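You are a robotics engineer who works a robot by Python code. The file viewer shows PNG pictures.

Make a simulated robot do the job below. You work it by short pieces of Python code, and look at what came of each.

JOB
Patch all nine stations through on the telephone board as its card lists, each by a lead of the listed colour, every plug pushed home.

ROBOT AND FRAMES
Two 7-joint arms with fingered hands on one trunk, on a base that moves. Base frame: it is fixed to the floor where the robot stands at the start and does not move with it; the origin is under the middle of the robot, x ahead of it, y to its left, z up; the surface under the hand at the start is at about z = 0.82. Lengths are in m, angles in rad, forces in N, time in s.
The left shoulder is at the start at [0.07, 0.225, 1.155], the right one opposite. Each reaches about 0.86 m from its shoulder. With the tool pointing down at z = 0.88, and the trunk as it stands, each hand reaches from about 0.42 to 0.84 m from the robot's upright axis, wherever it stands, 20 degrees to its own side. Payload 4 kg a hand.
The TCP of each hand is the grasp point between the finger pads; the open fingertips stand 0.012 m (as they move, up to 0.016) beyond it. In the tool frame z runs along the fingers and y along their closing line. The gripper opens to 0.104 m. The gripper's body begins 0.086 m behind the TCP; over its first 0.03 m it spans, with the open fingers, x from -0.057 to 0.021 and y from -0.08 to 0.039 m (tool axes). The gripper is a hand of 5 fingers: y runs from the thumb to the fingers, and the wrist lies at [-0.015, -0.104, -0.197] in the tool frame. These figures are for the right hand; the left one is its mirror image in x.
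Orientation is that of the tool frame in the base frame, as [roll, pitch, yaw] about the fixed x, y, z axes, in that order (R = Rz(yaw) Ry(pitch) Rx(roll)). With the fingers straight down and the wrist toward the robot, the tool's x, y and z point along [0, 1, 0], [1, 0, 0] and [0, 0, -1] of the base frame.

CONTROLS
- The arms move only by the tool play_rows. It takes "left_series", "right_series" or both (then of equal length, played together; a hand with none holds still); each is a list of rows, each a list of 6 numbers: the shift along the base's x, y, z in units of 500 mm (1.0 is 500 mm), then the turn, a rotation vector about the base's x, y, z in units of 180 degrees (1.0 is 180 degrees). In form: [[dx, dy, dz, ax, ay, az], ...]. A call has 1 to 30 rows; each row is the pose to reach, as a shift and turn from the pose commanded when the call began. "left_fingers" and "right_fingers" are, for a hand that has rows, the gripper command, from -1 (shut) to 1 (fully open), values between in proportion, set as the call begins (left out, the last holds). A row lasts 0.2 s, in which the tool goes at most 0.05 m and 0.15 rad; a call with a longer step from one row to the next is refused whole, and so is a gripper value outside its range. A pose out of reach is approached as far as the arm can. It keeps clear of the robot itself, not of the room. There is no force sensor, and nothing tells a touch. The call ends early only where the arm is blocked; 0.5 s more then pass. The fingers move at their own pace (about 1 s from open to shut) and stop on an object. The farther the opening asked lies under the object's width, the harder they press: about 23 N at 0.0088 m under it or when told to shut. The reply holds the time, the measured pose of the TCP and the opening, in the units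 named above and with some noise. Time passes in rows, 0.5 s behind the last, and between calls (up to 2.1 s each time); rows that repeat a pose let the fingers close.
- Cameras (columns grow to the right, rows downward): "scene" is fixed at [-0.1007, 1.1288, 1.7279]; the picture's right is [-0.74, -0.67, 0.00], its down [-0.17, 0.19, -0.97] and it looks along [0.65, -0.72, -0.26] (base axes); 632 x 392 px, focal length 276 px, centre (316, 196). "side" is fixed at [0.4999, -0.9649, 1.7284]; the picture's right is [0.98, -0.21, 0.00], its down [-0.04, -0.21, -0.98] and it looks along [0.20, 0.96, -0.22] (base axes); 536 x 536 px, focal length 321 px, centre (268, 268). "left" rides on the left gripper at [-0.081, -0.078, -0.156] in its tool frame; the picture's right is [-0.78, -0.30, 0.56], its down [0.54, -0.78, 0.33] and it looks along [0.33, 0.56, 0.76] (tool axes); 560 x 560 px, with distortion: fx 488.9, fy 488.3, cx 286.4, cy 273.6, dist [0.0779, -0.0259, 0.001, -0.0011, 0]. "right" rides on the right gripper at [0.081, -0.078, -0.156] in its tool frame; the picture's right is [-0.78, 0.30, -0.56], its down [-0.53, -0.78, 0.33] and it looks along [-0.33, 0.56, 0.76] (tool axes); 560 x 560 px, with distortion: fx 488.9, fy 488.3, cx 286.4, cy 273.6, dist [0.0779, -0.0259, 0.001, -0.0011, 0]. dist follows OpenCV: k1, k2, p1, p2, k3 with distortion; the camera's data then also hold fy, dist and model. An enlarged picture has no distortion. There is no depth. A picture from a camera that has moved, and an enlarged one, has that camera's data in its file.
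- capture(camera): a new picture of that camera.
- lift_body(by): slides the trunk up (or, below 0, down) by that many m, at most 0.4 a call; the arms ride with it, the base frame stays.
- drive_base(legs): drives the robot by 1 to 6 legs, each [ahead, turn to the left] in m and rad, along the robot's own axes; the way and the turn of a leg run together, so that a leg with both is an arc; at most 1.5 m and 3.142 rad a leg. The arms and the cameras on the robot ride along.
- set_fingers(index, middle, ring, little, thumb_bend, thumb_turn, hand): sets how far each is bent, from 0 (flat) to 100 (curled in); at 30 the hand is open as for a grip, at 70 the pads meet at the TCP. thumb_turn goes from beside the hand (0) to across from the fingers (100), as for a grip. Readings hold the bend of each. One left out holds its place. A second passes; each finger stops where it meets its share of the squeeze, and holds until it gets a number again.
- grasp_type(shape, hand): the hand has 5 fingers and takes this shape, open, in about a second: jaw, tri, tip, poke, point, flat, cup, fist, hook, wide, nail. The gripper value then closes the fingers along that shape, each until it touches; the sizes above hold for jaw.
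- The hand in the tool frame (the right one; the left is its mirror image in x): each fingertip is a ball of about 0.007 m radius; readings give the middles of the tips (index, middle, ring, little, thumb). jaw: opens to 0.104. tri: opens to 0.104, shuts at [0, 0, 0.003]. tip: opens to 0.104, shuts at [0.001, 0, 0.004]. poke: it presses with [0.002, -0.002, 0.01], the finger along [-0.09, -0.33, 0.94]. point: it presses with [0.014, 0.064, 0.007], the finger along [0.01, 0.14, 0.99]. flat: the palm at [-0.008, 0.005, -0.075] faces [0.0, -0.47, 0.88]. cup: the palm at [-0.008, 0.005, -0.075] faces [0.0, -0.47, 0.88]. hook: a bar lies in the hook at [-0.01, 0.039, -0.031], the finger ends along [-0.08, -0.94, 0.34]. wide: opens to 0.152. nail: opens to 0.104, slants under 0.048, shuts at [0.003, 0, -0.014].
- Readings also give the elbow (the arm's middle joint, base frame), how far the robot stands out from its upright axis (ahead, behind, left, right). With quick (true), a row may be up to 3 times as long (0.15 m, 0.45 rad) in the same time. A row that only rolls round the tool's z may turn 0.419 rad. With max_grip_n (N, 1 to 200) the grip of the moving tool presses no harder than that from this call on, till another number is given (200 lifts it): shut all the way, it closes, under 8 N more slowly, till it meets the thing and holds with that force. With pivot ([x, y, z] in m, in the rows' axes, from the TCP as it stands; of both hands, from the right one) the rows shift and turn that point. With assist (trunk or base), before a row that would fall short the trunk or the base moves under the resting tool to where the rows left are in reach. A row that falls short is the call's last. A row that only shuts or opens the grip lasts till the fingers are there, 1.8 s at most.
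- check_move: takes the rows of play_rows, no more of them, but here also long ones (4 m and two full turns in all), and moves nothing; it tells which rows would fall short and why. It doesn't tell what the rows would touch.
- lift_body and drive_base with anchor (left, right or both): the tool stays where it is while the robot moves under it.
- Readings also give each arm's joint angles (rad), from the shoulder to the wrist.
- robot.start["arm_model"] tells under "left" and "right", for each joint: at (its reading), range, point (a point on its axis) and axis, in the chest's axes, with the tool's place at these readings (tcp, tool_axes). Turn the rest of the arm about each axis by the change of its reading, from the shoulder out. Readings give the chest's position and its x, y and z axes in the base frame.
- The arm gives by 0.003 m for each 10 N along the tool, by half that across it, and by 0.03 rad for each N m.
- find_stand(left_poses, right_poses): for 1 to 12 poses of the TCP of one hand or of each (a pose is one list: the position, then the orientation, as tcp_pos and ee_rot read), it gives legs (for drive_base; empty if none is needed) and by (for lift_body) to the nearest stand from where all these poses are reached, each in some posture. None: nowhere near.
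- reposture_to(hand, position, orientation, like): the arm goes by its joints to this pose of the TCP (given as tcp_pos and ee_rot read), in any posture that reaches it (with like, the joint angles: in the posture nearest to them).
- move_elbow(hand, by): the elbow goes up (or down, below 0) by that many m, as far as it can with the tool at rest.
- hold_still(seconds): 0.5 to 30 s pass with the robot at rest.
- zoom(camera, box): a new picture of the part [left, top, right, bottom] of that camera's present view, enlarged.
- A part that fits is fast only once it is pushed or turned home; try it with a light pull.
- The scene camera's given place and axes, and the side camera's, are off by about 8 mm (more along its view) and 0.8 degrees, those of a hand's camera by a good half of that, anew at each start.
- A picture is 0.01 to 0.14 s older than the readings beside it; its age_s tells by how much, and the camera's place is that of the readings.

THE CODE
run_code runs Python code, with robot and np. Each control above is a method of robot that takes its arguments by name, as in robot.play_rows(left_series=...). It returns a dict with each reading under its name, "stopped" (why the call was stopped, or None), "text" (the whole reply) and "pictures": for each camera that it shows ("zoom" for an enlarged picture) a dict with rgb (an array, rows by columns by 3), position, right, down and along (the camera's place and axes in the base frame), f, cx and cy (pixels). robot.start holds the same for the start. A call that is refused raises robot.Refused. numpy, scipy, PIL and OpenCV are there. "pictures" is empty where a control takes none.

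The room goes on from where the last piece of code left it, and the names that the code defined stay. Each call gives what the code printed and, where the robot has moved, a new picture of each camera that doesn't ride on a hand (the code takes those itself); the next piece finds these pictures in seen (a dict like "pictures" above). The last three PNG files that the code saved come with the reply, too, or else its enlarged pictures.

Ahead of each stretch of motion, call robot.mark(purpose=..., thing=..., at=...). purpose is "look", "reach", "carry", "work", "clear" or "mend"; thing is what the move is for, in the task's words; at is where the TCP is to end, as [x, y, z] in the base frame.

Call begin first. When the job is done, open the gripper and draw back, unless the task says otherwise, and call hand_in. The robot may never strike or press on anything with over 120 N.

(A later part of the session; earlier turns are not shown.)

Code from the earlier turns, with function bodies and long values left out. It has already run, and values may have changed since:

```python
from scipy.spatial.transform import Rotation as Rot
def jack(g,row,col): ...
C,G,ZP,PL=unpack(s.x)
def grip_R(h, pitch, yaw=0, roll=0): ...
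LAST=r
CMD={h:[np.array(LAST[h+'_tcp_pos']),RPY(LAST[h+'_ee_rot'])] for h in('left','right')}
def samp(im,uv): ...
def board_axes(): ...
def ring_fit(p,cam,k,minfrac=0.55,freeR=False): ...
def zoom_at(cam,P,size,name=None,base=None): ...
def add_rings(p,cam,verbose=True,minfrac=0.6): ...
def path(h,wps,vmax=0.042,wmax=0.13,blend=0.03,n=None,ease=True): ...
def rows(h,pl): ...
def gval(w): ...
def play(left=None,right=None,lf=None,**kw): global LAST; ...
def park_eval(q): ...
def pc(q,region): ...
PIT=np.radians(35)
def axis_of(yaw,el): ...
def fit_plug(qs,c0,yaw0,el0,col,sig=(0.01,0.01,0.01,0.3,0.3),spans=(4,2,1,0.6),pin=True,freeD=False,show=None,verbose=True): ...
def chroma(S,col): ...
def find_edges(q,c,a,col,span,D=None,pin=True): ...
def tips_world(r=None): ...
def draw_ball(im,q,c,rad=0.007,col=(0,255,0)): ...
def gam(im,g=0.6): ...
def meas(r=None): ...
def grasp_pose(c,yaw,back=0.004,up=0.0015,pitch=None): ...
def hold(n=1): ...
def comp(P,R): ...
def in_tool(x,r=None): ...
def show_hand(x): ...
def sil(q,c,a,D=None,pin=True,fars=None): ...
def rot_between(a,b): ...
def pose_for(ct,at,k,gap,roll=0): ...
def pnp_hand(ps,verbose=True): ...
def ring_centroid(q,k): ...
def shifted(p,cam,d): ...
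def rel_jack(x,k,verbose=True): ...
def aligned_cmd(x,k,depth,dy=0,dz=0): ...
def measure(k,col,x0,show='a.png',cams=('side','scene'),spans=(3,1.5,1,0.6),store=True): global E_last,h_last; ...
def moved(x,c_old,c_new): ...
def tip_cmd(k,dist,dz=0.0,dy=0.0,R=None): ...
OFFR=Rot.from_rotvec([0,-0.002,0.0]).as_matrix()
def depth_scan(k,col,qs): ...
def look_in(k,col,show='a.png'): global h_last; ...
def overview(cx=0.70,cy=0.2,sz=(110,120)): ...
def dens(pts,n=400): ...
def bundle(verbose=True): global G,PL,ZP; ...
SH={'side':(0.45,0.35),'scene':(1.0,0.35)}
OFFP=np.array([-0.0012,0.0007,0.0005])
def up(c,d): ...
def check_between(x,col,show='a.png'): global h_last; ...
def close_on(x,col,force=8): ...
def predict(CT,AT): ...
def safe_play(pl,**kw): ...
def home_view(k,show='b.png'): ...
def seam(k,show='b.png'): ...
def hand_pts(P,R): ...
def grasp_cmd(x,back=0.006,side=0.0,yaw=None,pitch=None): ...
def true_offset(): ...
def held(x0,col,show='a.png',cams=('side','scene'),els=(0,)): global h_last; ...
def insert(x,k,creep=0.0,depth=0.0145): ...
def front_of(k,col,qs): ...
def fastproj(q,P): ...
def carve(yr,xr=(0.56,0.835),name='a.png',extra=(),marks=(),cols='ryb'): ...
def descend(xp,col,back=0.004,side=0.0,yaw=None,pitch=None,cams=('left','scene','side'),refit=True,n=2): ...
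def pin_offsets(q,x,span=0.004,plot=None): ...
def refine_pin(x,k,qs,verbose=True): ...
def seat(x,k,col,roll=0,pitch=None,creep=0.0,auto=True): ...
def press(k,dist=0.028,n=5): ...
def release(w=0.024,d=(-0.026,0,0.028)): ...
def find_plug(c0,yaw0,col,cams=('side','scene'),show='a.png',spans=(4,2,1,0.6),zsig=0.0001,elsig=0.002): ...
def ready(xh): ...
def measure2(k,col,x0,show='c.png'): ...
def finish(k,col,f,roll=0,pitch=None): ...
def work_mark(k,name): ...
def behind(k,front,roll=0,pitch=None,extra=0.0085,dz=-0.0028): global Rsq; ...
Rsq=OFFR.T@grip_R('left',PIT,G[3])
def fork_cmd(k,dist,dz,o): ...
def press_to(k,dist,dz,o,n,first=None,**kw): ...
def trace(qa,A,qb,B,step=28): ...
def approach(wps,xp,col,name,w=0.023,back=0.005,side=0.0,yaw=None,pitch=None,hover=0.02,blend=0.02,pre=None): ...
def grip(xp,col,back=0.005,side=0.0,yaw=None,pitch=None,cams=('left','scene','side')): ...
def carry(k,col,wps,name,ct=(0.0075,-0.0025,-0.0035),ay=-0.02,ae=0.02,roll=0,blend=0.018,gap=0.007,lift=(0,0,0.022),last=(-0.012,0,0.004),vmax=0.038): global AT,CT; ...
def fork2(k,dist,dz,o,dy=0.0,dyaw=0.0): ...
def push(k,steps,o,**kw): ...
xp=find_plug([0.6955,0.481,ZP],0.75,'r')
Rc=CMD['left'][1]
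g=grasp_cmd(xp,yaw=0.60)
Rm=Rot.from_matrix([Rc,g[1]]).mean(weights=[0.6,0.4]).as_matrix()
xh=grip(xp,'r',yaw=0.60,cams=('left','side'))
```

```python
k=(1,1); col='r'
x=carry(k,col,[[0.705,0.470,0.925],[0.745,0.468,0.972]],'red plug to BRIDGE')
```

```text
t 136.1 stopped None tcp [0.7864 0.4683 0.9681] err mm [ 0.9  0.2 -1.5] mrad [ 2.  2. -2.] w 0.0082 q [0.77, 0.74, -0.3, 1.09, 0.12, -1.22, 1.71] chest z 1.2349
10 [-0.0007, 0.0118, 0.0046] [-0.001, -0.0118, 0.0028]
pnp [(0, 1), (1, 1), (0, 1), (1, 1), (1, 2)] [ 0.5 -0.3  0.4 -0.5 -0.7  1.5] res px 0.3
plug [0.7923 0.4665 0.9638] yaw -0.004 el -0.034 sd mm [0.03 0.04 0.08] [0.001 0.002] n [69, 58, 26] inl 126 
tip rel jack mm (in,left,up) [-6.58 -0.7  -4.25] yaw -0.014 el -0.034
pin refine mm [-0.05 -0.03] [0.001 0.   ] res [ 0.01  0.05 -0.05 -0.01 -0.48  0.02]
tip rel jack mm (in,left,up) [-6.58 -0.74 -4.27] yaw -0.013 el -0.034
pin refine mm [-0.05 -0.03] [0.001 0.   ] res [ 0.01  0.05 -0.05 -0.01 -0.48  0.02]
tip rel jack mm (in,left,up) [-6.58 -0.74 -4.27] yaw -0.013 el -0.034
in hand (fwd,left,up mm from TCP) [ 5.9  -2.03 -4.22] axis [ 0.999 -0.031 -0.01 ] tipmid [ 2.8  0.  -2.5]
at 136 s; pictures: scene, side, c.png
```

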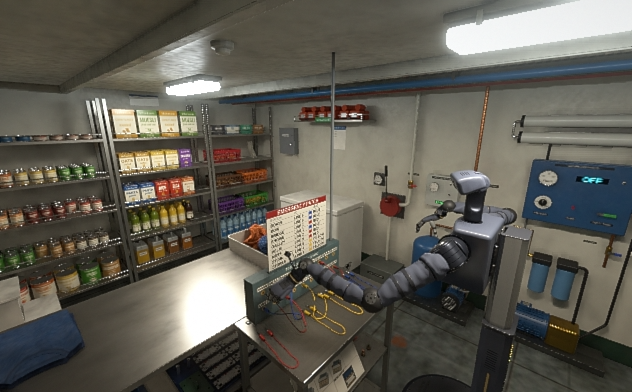

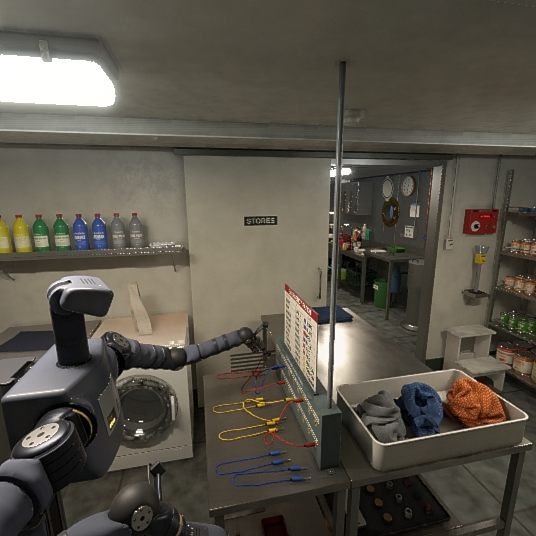

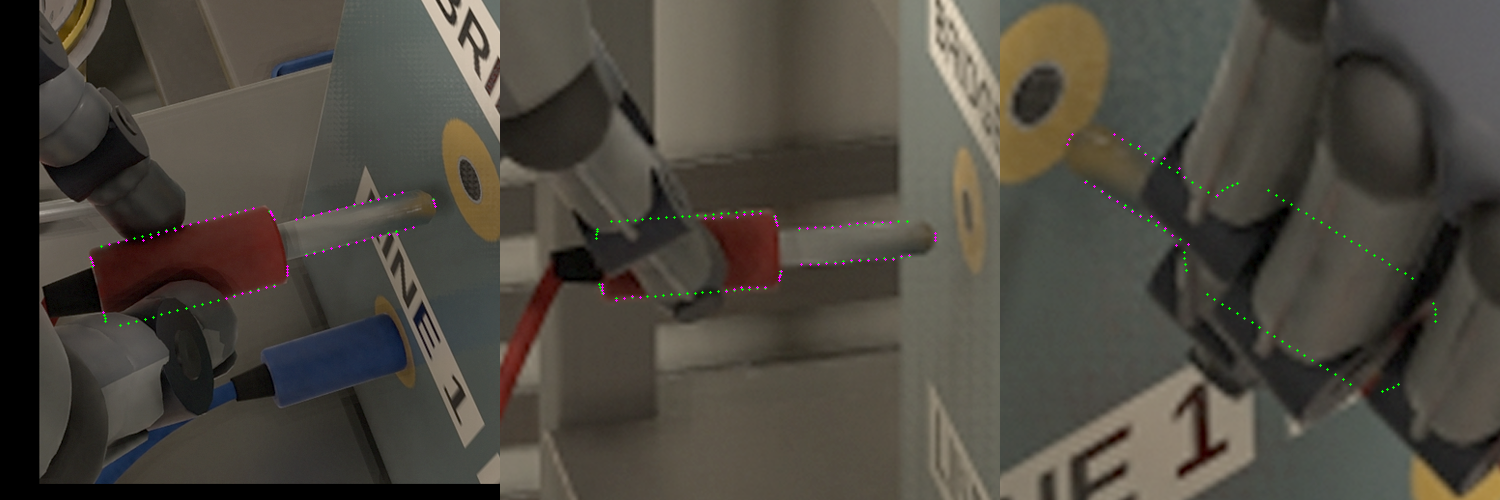

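```python
work_mark(k,'red plug into BRIDGE')
insert(x,k)
qs=look_in(k,col); f=front_of(k,col,qs); print(f)
```

```text
t 137.8 stopped None tcp [0.8043 0.4681 0.9732] err mm [-2.  -0.3  1.2] mrad [-1. -0. -4.] w 0.0081 q [0.83, 0.7, -0.3, 1.0, 0.09, -1.16, 1.72] chest z 1.2349
left [(np.float64(50.7), np.float64(18.5)), (np.float64(5.0), np.float64(-0.0))]; side [(np.float64(66.7), np.float64(60.0)), (np.float64(52.5), np.float64(43.7)), (np.float64(30.2), np.float64(18.7)), (np.float64(2.7), np.float64(-0.0))]; scene [(np.float64(13.7), np.float64(-0.0))]; 
0.01862499999999996
at 138 s; pictures: scene, side, a.png
```

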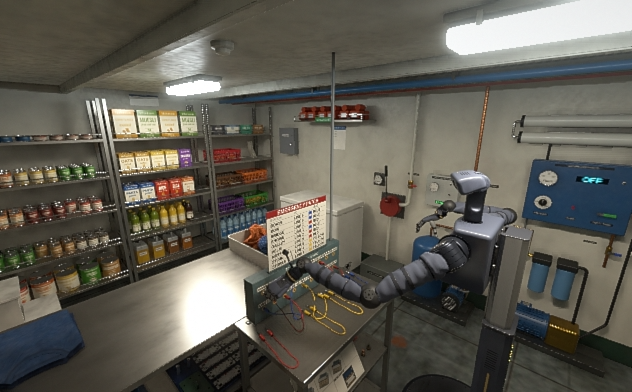

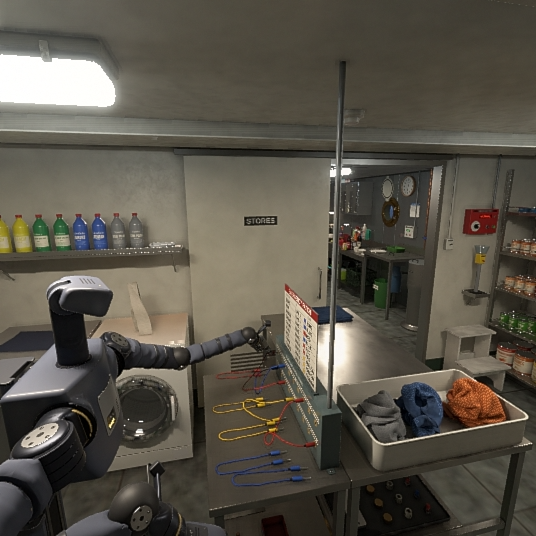

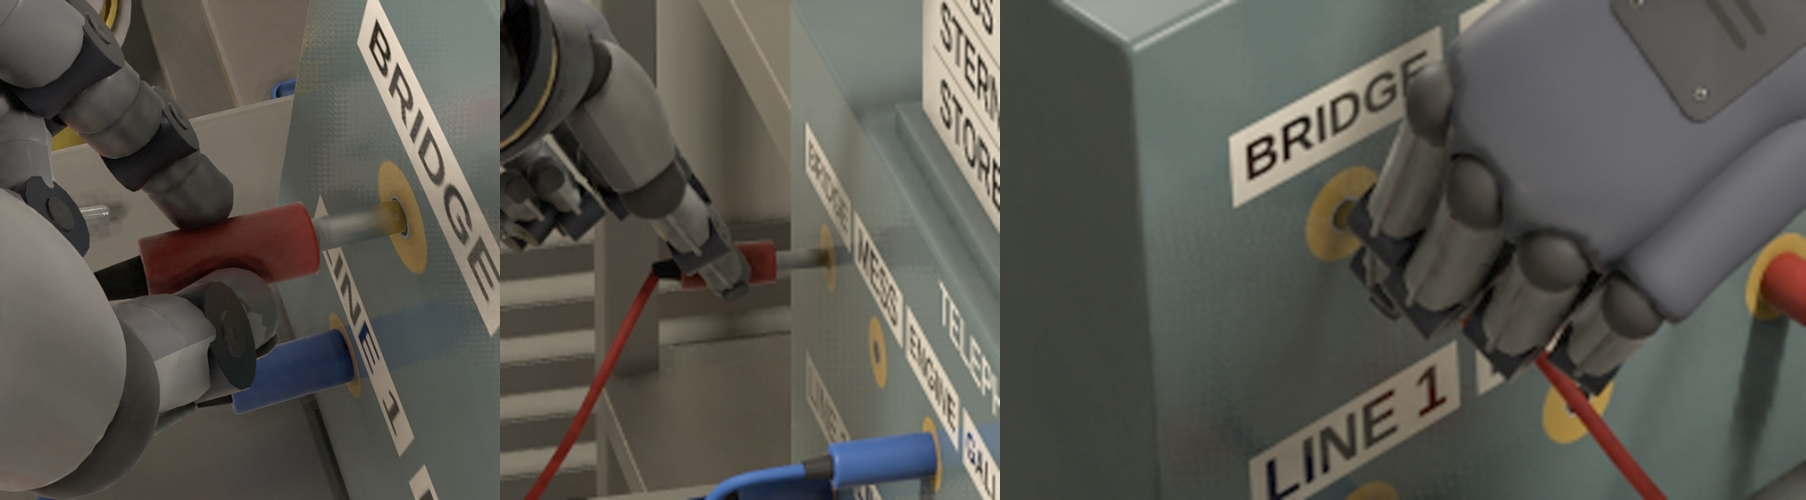

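```python
def behind2(k,front,roll=0,pitch=None,extra=0.0085,dz=-0.0022,yaw=0.0):
    global Rsq
    Rsq=OFFR.T@grip_R('left',pitch or PIT,G[3]+yaw,roll)
    tg=tip_cmd(k,front+0.032+extra,dz=dz,R=Rsq)
    play(left=hold(1)+path('left',[tg],n=2),lf=gval(0.018))
    o=true_offset(); mid=tips_world()[[0,4]].mean(0)-np.array(LAST['left_tcp_pos'])+CMD['left'][0]+o-jack(G,*k)
    print('offset',np.round(o*1000,1),'OFFP',np.round(OFFP*1000,1),'true tip mid',np.round(mid*1000,1)); return o,mid
o,mid=behind2(k,f)
qs=look_in(k,col); print(front_of(k,col,qs))
```

```text
t 139.5 stopped None tcp [0.784  0.4667 0.9676] err mm [-0.4  0.1  1.3] mrad [-1. -5. -1.] w 0.017 q [0.74, 0.77, -0.3, 1.12, 0.15, -1.18, 1.73] chest z 1.2362
pnp [(0, 1), (1, 1), (0, 1), (1, 1), (0, 1), (1, 2)] [ 0.6 -0.2  0.1 -0.  -0.2  0.9] res px 0.1
offset [-0.3  0.9  0.7] OFFP [-1.2  0.7  0.5] true tip mid [-58.5  -0.5  -2. ]
left [(np.float64(66.5), np.float64(61.0)), (np.float64(52.2), np.float64(19.5)), (np.float64(7.0), np.float64(-0.0))]; side [(np.float64(52.5), np.float64(19.2)), (np.float64(3.7), np.float64(-0.0))]; scene [(np.float64(33.0), np.float64(19.5)), (np.float64(14.2), np.float64(-0.0))]; 
0.019874999999999962
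at 139 s; pictures: scene, side, a.png
```

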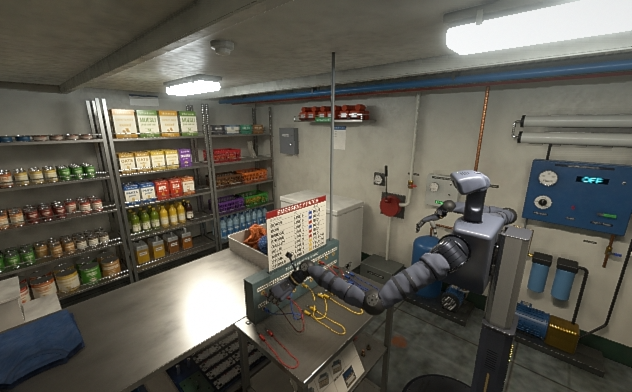

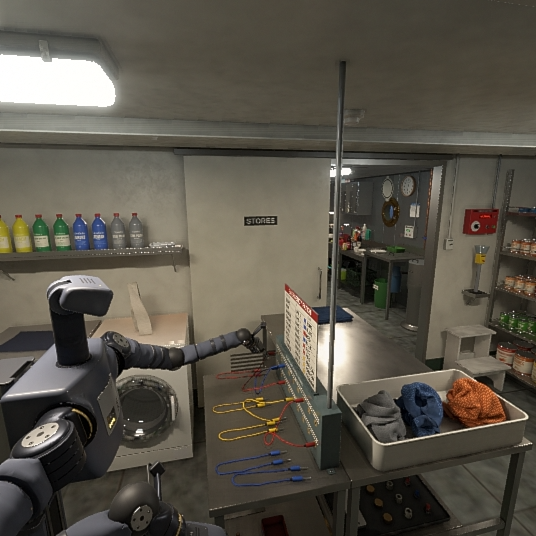

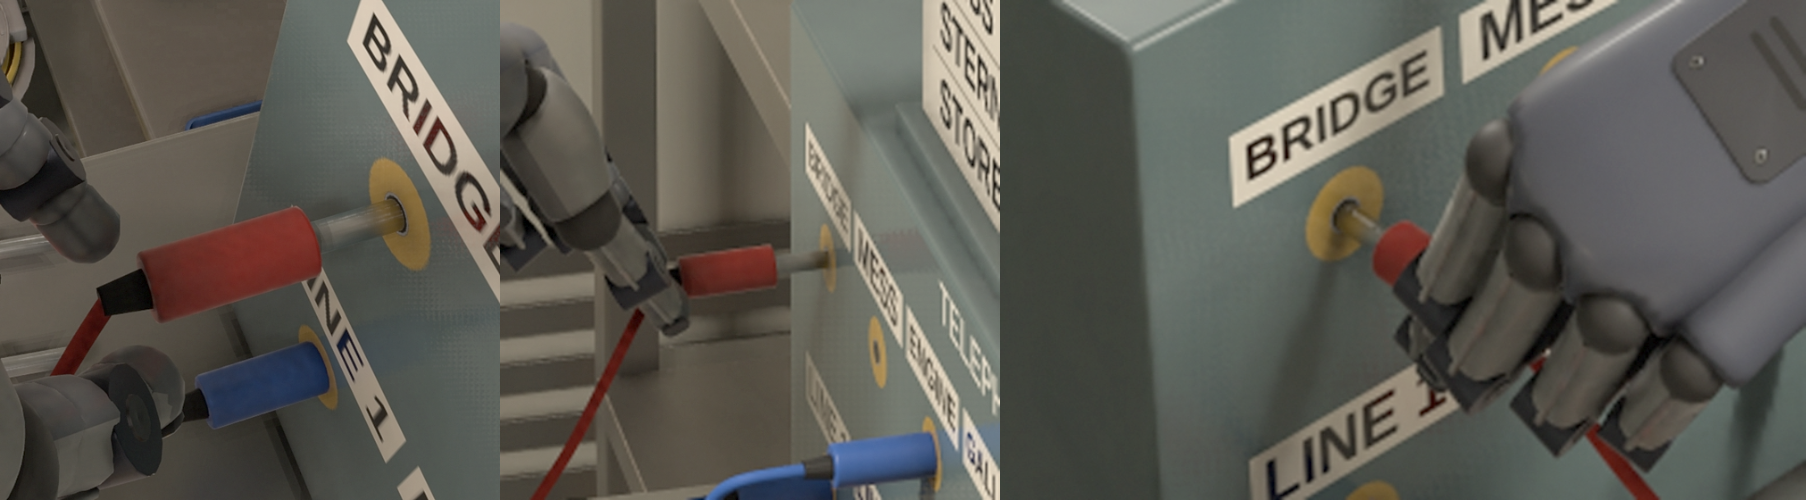

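```python
def home(k,o,dist=0.029,dz=-0.0036,n=6):
    o=np.clip(o,-0.003,0.003); o=0.5*(o+OFFP)
    r=press_to(k,dist,dz,o,n,first=hold(1)[0],lf=gval(0.002),max_grip_n=23)
    home_view(k,'b.png'); seam(k,'c.png'); return o
o=home(k,o)
```

```text
t 141.8 stopped None tcp [0.7965 0.4707 0.9693] err mm [-17.6   3.9   4.5] mrad [ 0. 13. 19.] w 0.0 q [0.84, 0.71, -0.33, 0.96, 0.11, -1.16, 1.7] chest z 1.2362
defl [-16.9   3.1   3.9] tips [[-46.3, 10.1, 0.1], [-50.2, -4.7, -2.2]]
px/mm 15.7
at 142 s; pictures: scene, side, b.png, c.png
```

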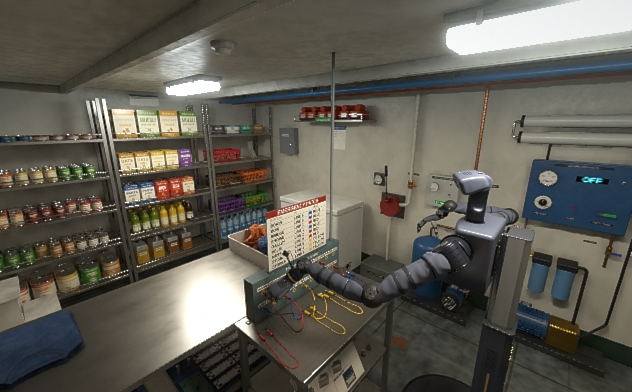

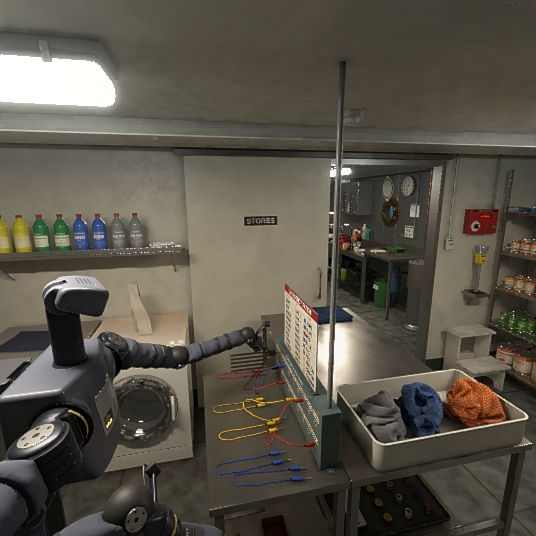

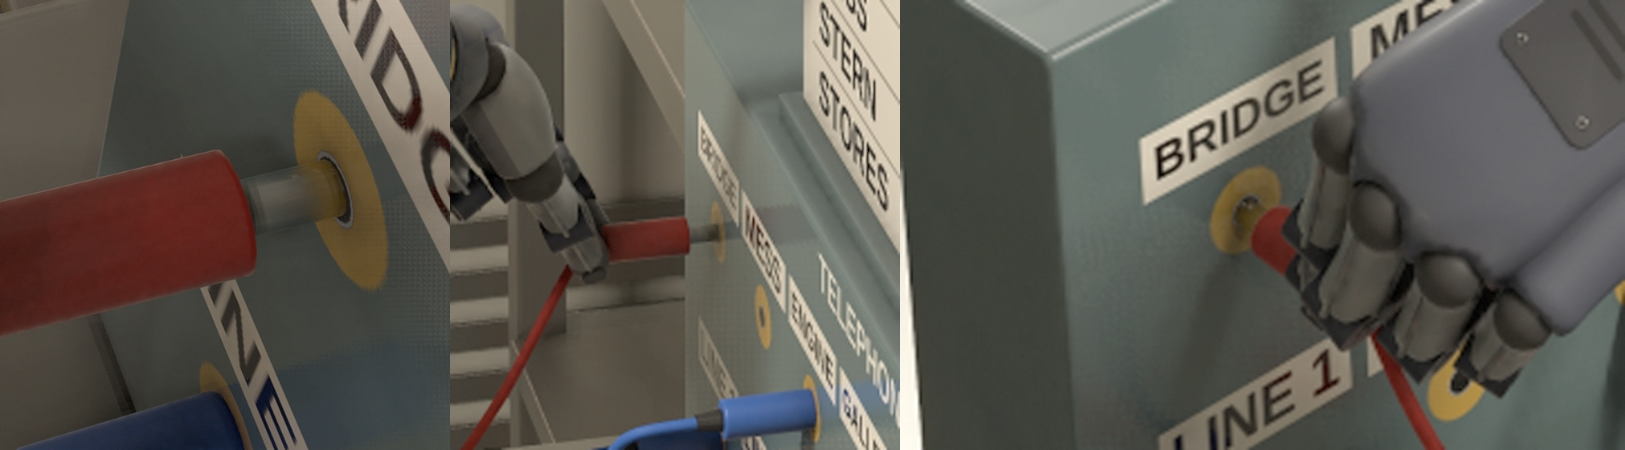

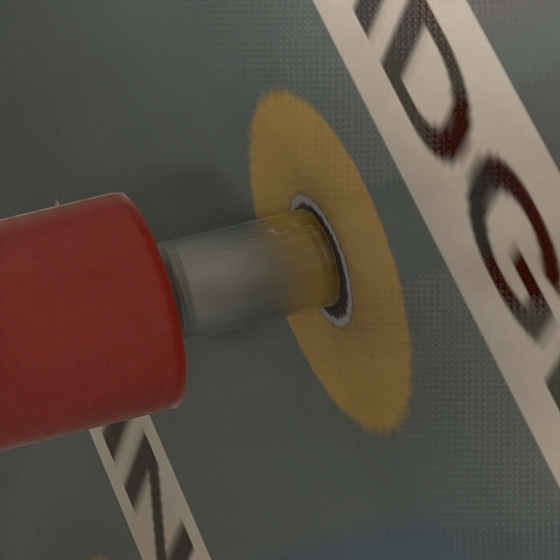

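```python
robot.mark(purpose='mend',thing='red plug binding in BRIDGE',at=(jack(G,*k)+[-0.036,0,0.0]).tolist())
r=push(k,[(0.035,-0.0034,-0.0015,0),(0.036,-0.0034,-0.0022,0)],o)
qs=look_in(k,col); print(front_of(k,col,qs)); seam(k,'c.png')
```

```text
t 142.7 stopped None tcp [0.8015 0.4684 0.9695] err mm [-5.6  3.9  4.5] mrad [ 0. -0. 10.] w 0.0 q [0.82, 0.72, -0.32, 1.0, 0.11, -1.15, 1.71] chest z 1.2361
defl [-4.9  3.1  3.9] tips [[-41.3, 7.7, 0.3], [-44.5, -6.3, -1.7]]
left [(np.float64(48.2), np.float64(43.0)), (np.float64(38.5), np.float64(-0.0))]; side [(np.float64(38.7), np.float64(5.7))]; scene [(np.float64(25.5), np.float64(-0.0))]; 
None
px/mm 15.5
at 143 s; pictures: scene, side, a.png, c.png
```

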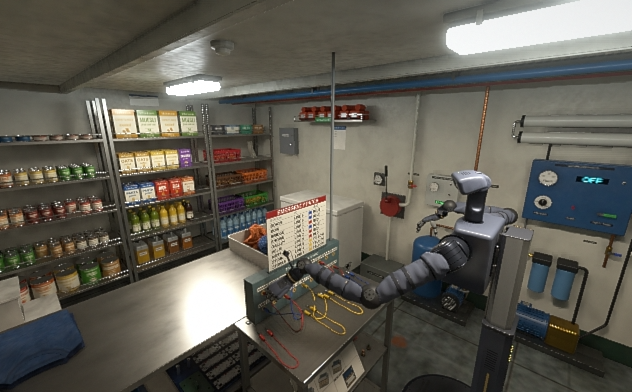

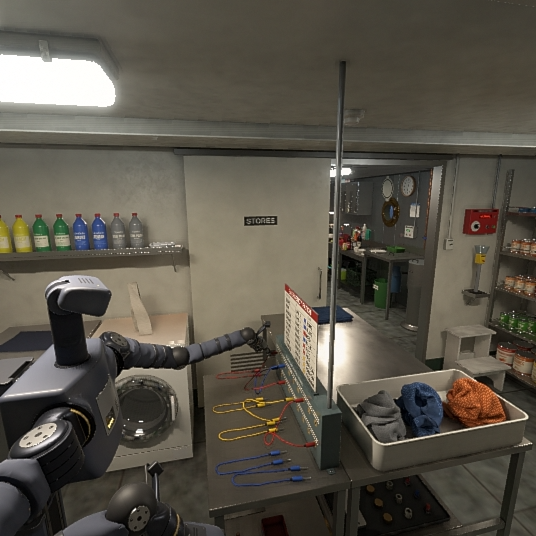

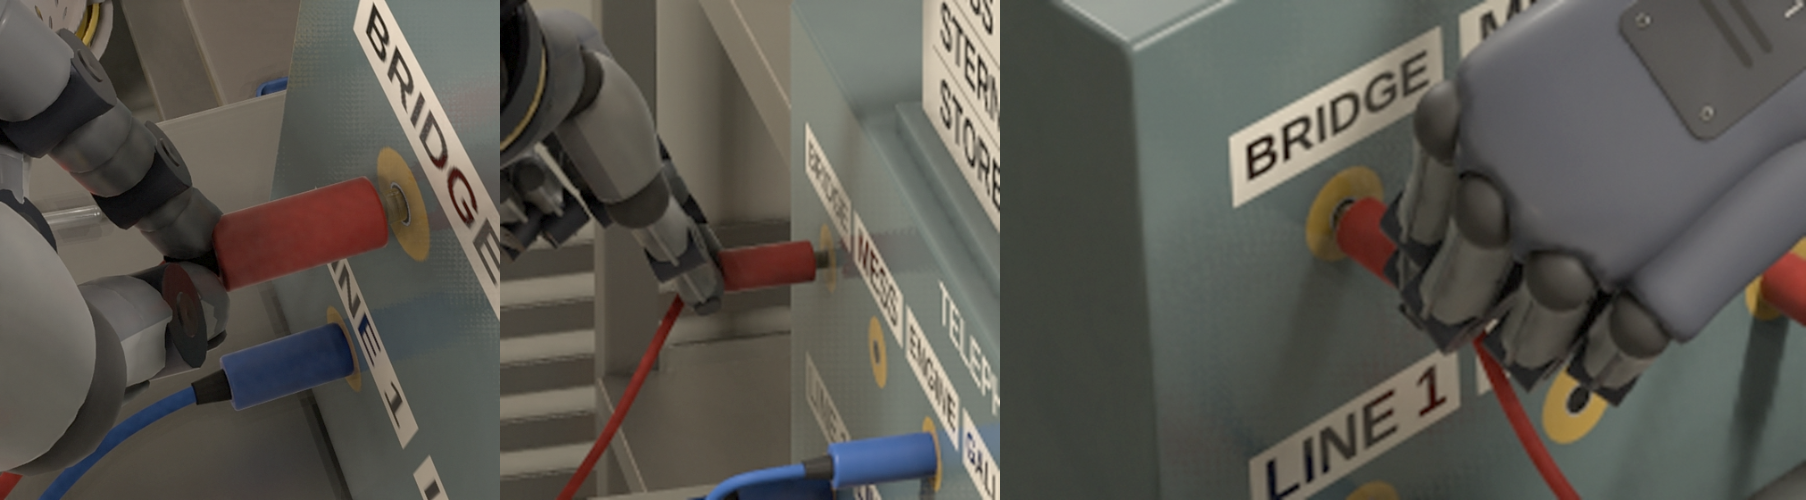

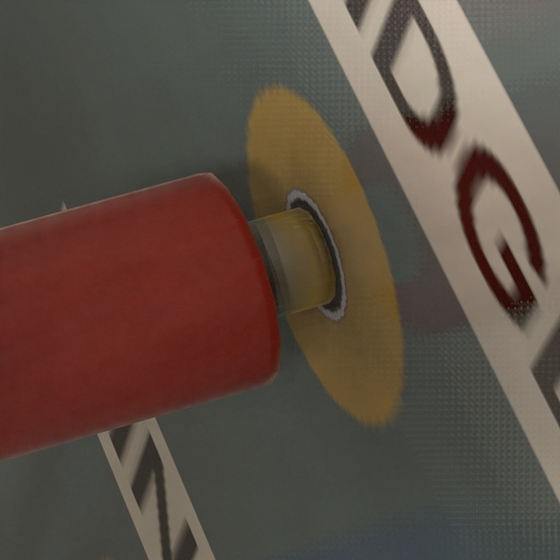

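```python
work_mark(k,'red plug home in BRIDGE')
r=push(k,[(0.032,-0.0035,-0.0026,0),(0.0282,-0.0036,-0.0028,0)],o)
home_view(k,'b.png'); seam(k,'c.png')
```

```text
t 143.7 stopped None tcp [0.8065 0.4674 0.9688] err mm [-8.4  3.4  4. ] mrad [ 1.  1. 13.] w 0.0 q [0.85, 0.7, -0.33, 0.95, 0.1, -1.14, 1.7] chest z 1.2362
defl [-7.7  2.6  3.4] tips [[-36.3, 6.8, -0.4], [-39.5, -7.3, -2.4]]
px/mm 15.6
at 144 s; pictures: scene, side, b.png, c.png
```

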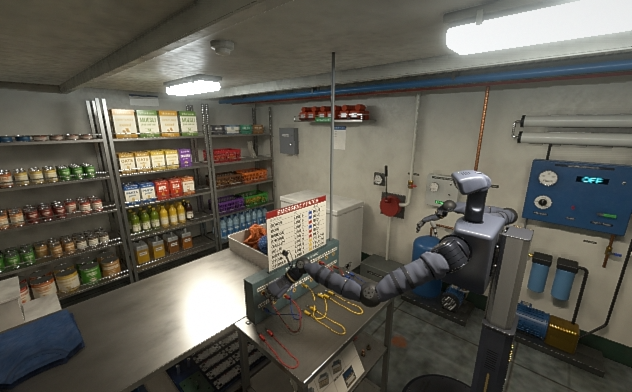

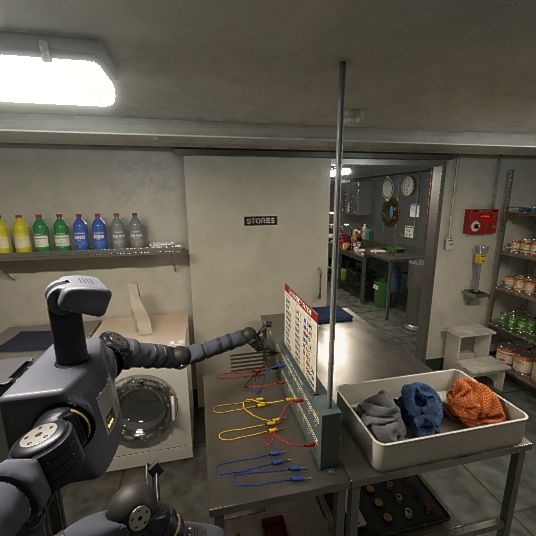

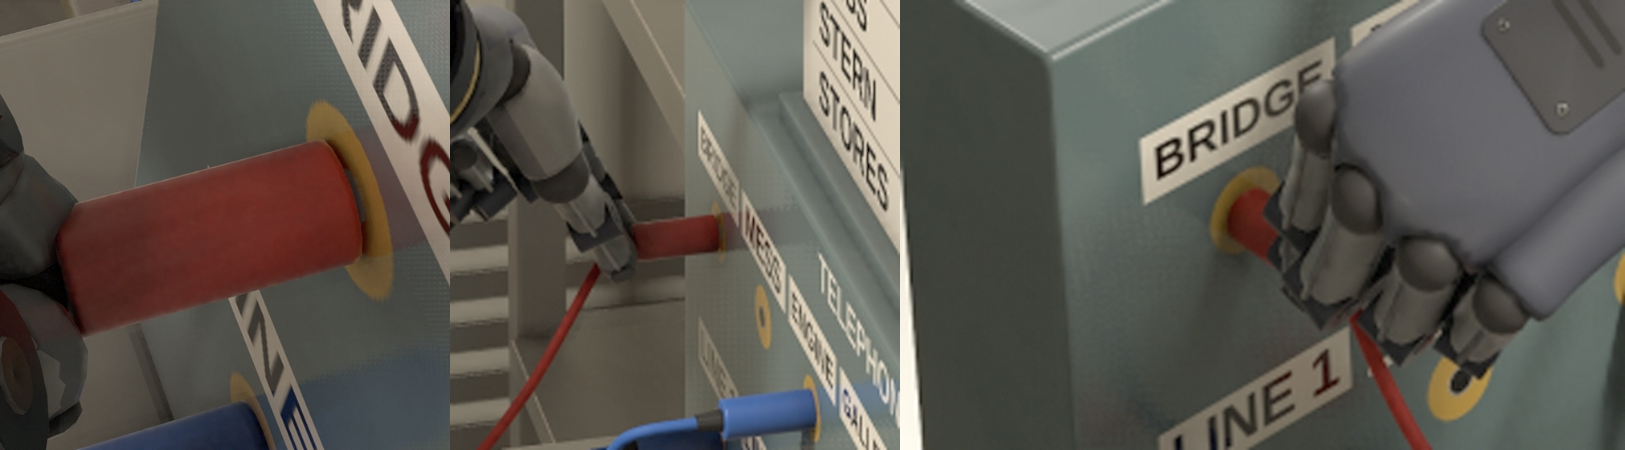

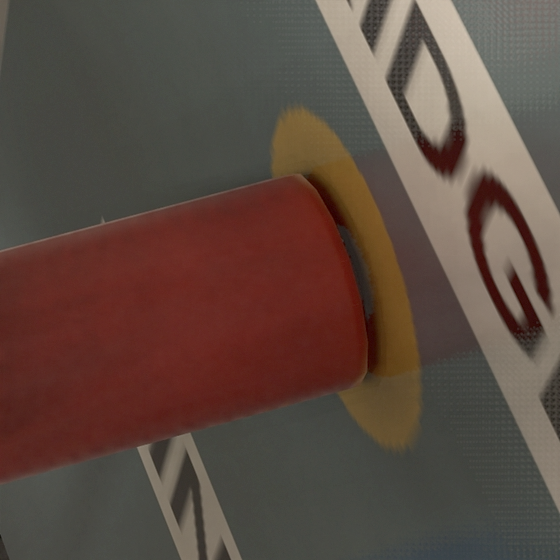

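```python
r=push(k,[(0.0262,-0.0036,-0.0028,0)],o)
seam(k,'c.png')
oa,ob=overview(0.70,0.40,(90,110))
```

```text
t 144.0 stopped None tcp [0.8064 0.4687 0.9688] err mm [-10.5   4.7   4. ] mrad [ 1.  3. 15.] w 0.0 q [0.86, 0.69, -0.33, 0.94, 0.1, -1.14, 1.7] chest z 1.2362
defl [-9.8  3.9  3.4] tips [[-36.4, 8.1, -0.4], [-39.6, -6.0, -2.4]]
px/mm 15.7
at 144 s; pictures: scene, side, c.png, a.png, b.png
```

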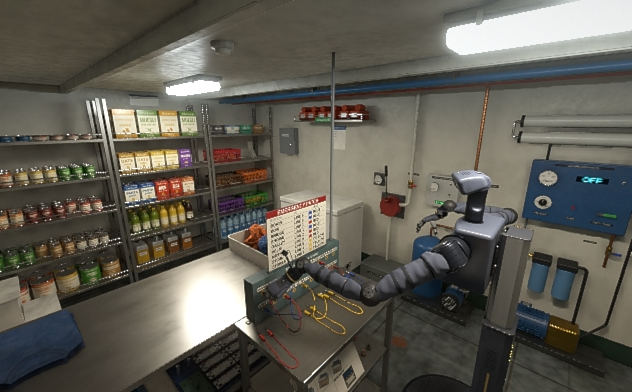

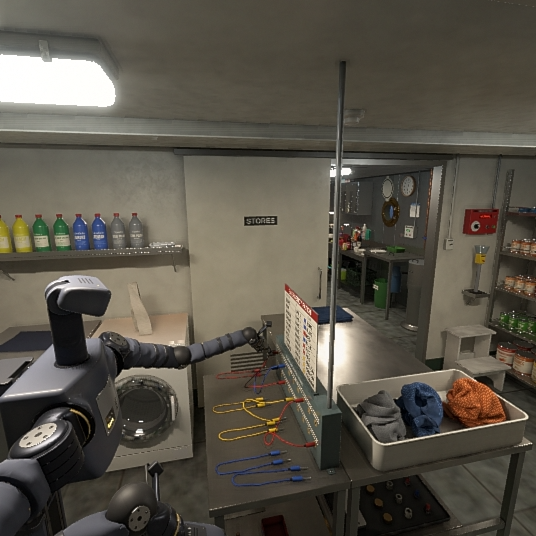

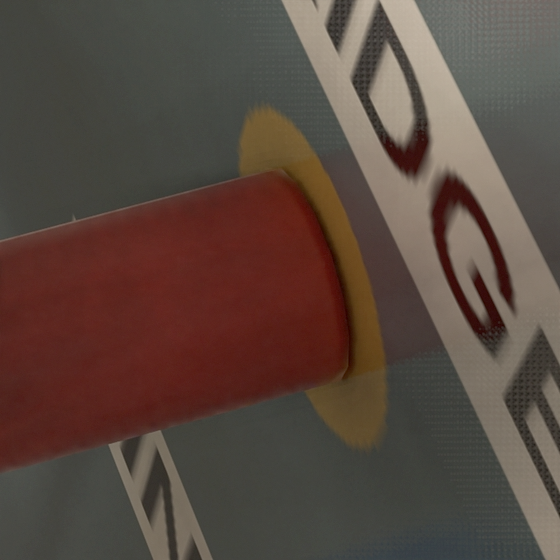

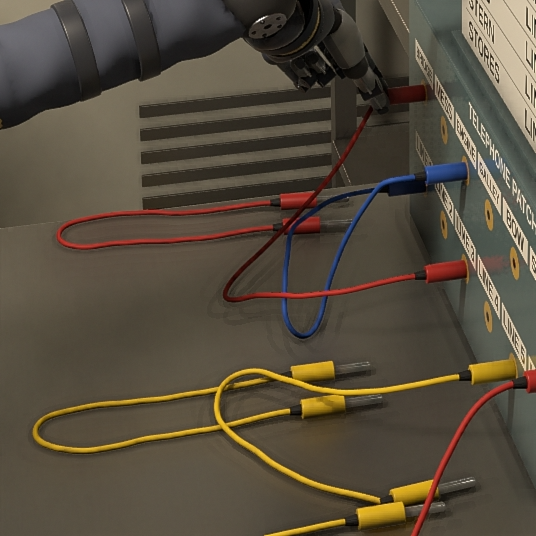

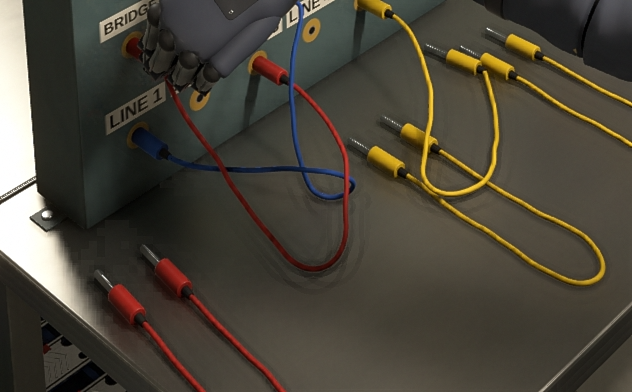

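```python
qa=shifted(oa,'side',SH['side']); qb=shifted(ob,'scene',SH['scene'])
np.set_printoptions(precision=3)
print('red T1->L3'); print(trace(qa,[(371,110),(350,147),(320,195),(290,228),(255,258),(232,280),(225,295),(240,299),(270,295),(300,295),(340,291),(380,282),(415,276)],qb,[(168,85),(190,122),(220,170),(255,222),(285,255),(312,269),(335,262),(346,235),(347,190),(343,150),(325,112),(300,88),(290,80)]))
xp=find_plug([0.746,0.512,ZP],-0.1,'r',show='a.png'); x0=find_plug([0.750,0.5525,ZP],-0.1,'r',show='b.png')
```

```text
red T1->L3
[[0.798 0.47  0.953 0.002]
 [0.785 0.466 0.934 0.   ]
 [0.772 0.461 0.914 0.   ]
 [0.757 0.457 0.894 0.   ]
 [0.74  0.454 0.876 0.   ]
 [0.721 0.452 0.86  0.   ]
 [0.7   0.449 0.846 0.   ]
 [0.681 0.442 0.835 0.   ]
 [0.666 0.407 0.837 0.   ]
 [0.688 0.38  0.85  0.   ]
 [0.709 0.362 0.861 0.   ]
 [0.731 0.347 0.868 0.   ]
 [0.753 0.338 0.874 0.   ]
 [0.776 0.335 0.879 0.   ]
 [0.799 0.334 0.882 0.   ]]
plug [0.746 0.512 0.829] yaw -0.102 el -0.010 sd mm [0.07 0.04 0.04] [0.002 0.002] n [67, 52] inl 89 
plug [0.75  0.552 0.829] yaw -0.097 el -0.008 sd mm [0.09 0.04 0.04] [0.002 0.002] n [70, 51] inl 86
at 144 s; pictures: a.png, b.png
```

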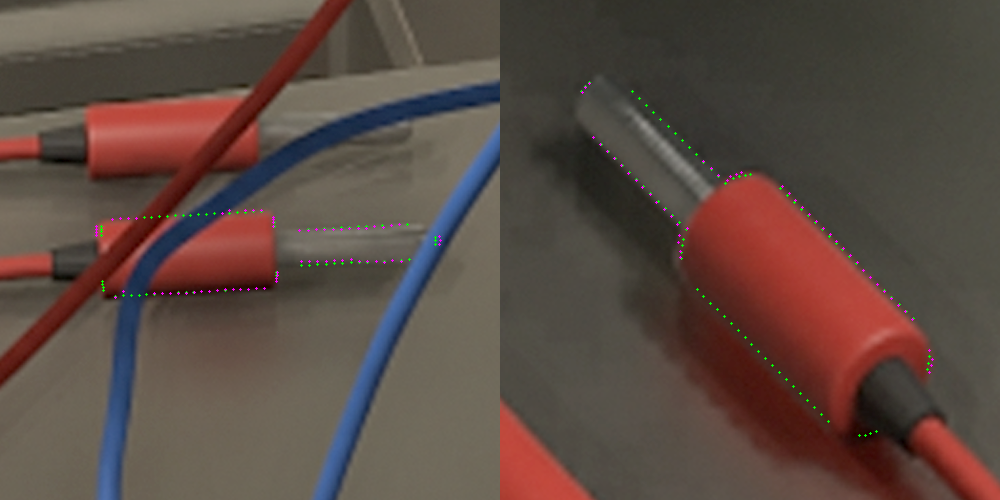

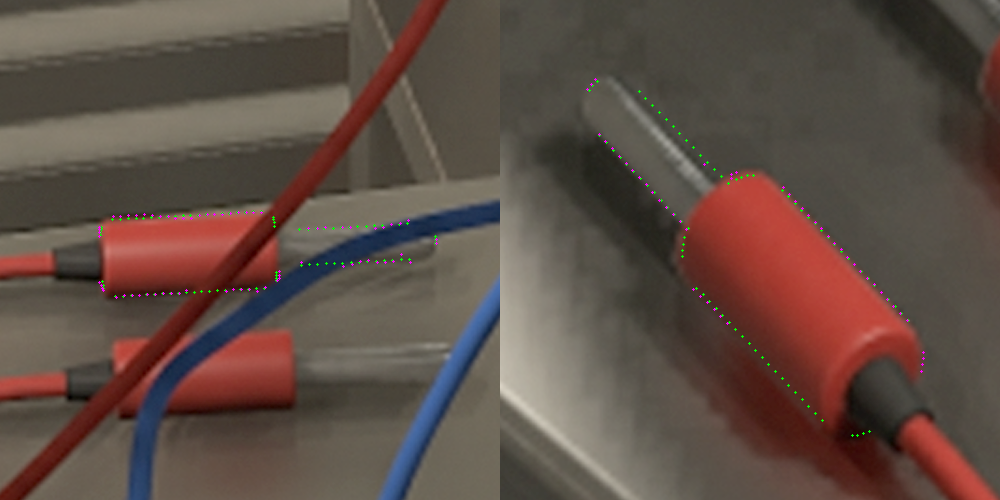

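```python
np.set_printoptions(precision=4)
release(0.022,d=(-0.032,0.006,0.014))
r=approach([[0.742,0.505,0.955],[0.738,0.513,0.895]],xp,'r','red plug for LINE 2',w=0.022,yaw=-0.07)
xh=grip(xp,'r',yaw=-0.07,cams=('left','scene'))
```

```text
t 145.1 stopped None tcp [0.7833 0.4724 0.9786] err mm [-1.6  2.4 -0.2] mrad [-2. -4.  1.] w 0.0239 q [0.75, 0.77, -0.28, 1.12, 0.15, -1.2, 1.7] chest z 1.2365
t 147.1 stopped None tcp [0.74   0.5104 0.849 ] err mm [ 0.4 -2.  -1.5] mrad [ 0. -3. -3.] w 0.0235 q [0.53, 0.78, -0.23, 0.95, 0.2, -0.81, 1.68] chest z 1.2361
pnp [] [0. 0. 0. 0. 0. 0.] res px None
offset [ 0.4 -2.  -1.5]
plug [0.7456 0.5115 0.829 ] yaw -0.099 el -0.021 sd mm [0.05 0.07 0.18] [0.002 0.005] n [76, 15] inl 76 
t 147.9 stopped None tcp [0.737  0.5148 0.8328] err mm [-1.3  0.5  0.6] mrad [ 0. -3. -3.] w 0.0235 q [0.53, 0.76, -0.23, 0.89, 0.19, -0.76, 1.68] chest z 1.2361
[[0.741  0.5328 0.83  ]
 [0.7371 0.4958 0.83  ]]
in hand (fwd,left,up mm from TCP) [ 8.55 -3.93 -3.78] axis [ 1.    -0.022 -0.02 ] tipmid [ 2.1 -0.3 -2.8]
t 149.4 stopped None tcp [0.7372 0.5145 0.833 ] err mm [-1.1  0.2  0.8] mrad [ 0. -3. -3.] w 0.0109 q [0.53, 0.76, -0.23, 0.89, 0.19, -0.76, 1.68] chest z 1.2361
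[-0.0012, 0.0099, 0.0034] [0.0019, -0.0119, 0.002]
in hand (fwd,left,up mm from TCP) [ 7.75 -3.77 -3.22] axis [ 0.999 -0.043 -0.029] tipmid [ 1.3 -1.  -2.4]
at 149 s; pictures: scene, side, b.png, a.png
```

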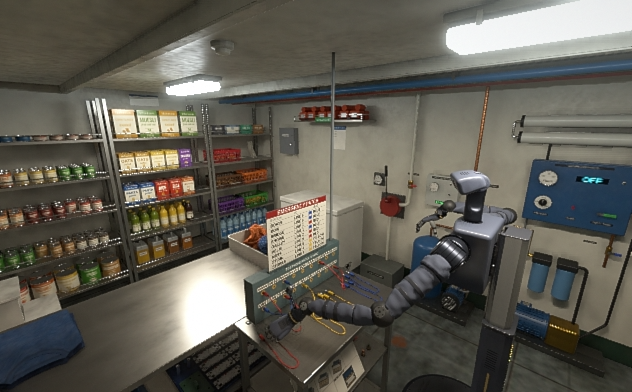

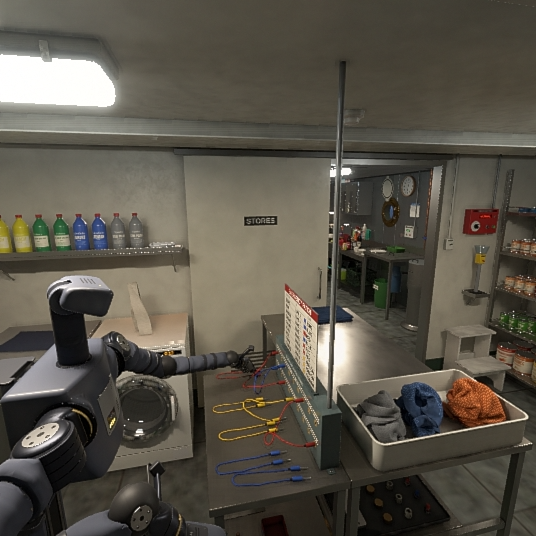

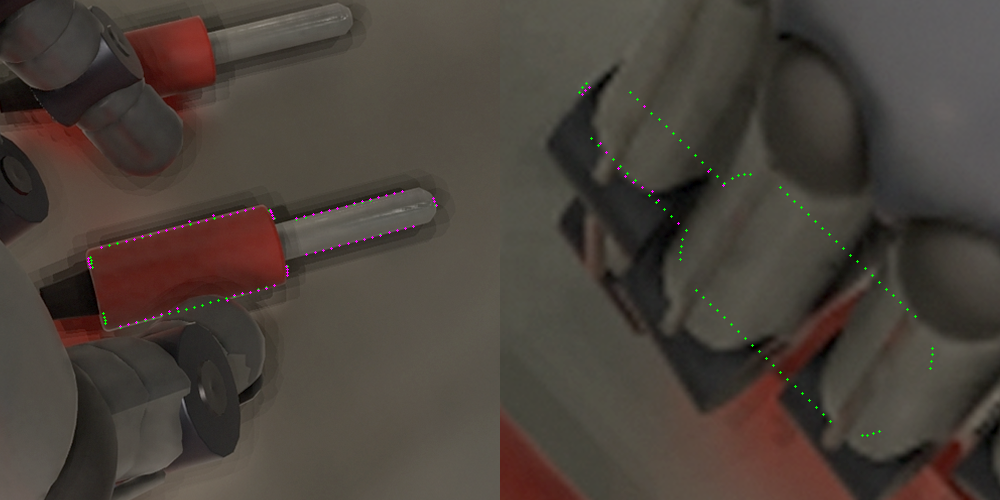

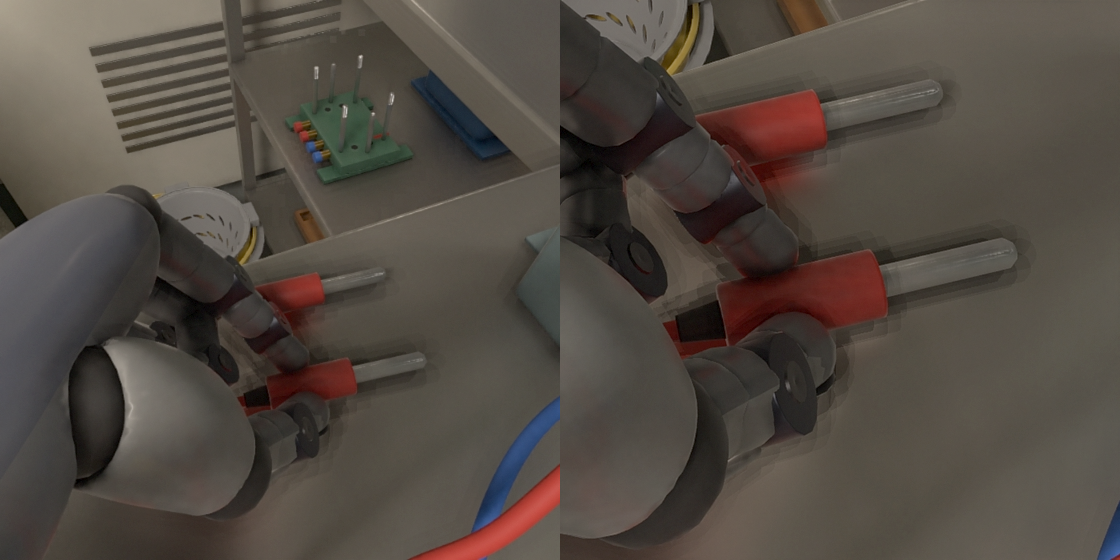

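```python
k=(0,2); col='r'
x=carry(k,col,[[0.722,0.505,0.925],[0.720,0.44,0.942],[0.738,0.403,0.918]],'red plug to LINE 2',last=(-0.014,0,0.012))
oa,ob=overview(0.70,0.43,(90,110))
```

```text
t 152.1 stopped None tcp [0.7857 0.403  0.8838] err mm [-0.5  0.9 -1. ] mrad [-7. -2. -2.] w 0.0105 q [0.63, 0.63, -0.33, 1.12, -0.01, -1.18, 1.89] chest z 1.2372
10 [-0.0012, 0.0099, 0.0034] [0.0019, -0.0119, 0.002]
pnp [(0, 2), (0, 1), (0, 2), (0, 1), (1, 2)] [ 1.6  0.9 -0.2 -0.7  0.2  0.8] res px 0.3
plug [0.792  0.4    0.8799] yaw -0.036 el -0.034 sd mm [0.03 0.05 0.09] [0.002 0.003] n [72, 58, 25] inl 121 
tip rel jack mm (in,left,up) [-7.52 -2.7  -3.27] yaw -0.046 el -0.034
pin refine mm [-0.07 -0.15] [-0.001  0.   ] res [ 0.01  0.02  0.11 -0.04  0.5  -0.09]
tip rel jack mm (in,left,up) [-7.52 -2.78 -3.41] yaw -0.047 el -0.034
pin refine mm [-0.05 -0.17] [-0.001  0.   ] res [ 0.    0.01  0.12 -0.03  0.47 -0.07]
tip rel jack mm (in,left,up) [-7.52 -2.77 -3.42] yaw -0.047 el -0.034
in hand (fwd,left,up mm from TCP) [ 6.31 -3.18 -3.96] axis [ 0.998 -0.065 -0.014] tipmid [ 1.3 -1.  -2.4]
at 152 s; pictures: scene, side, c.png, a.png, b.png
```

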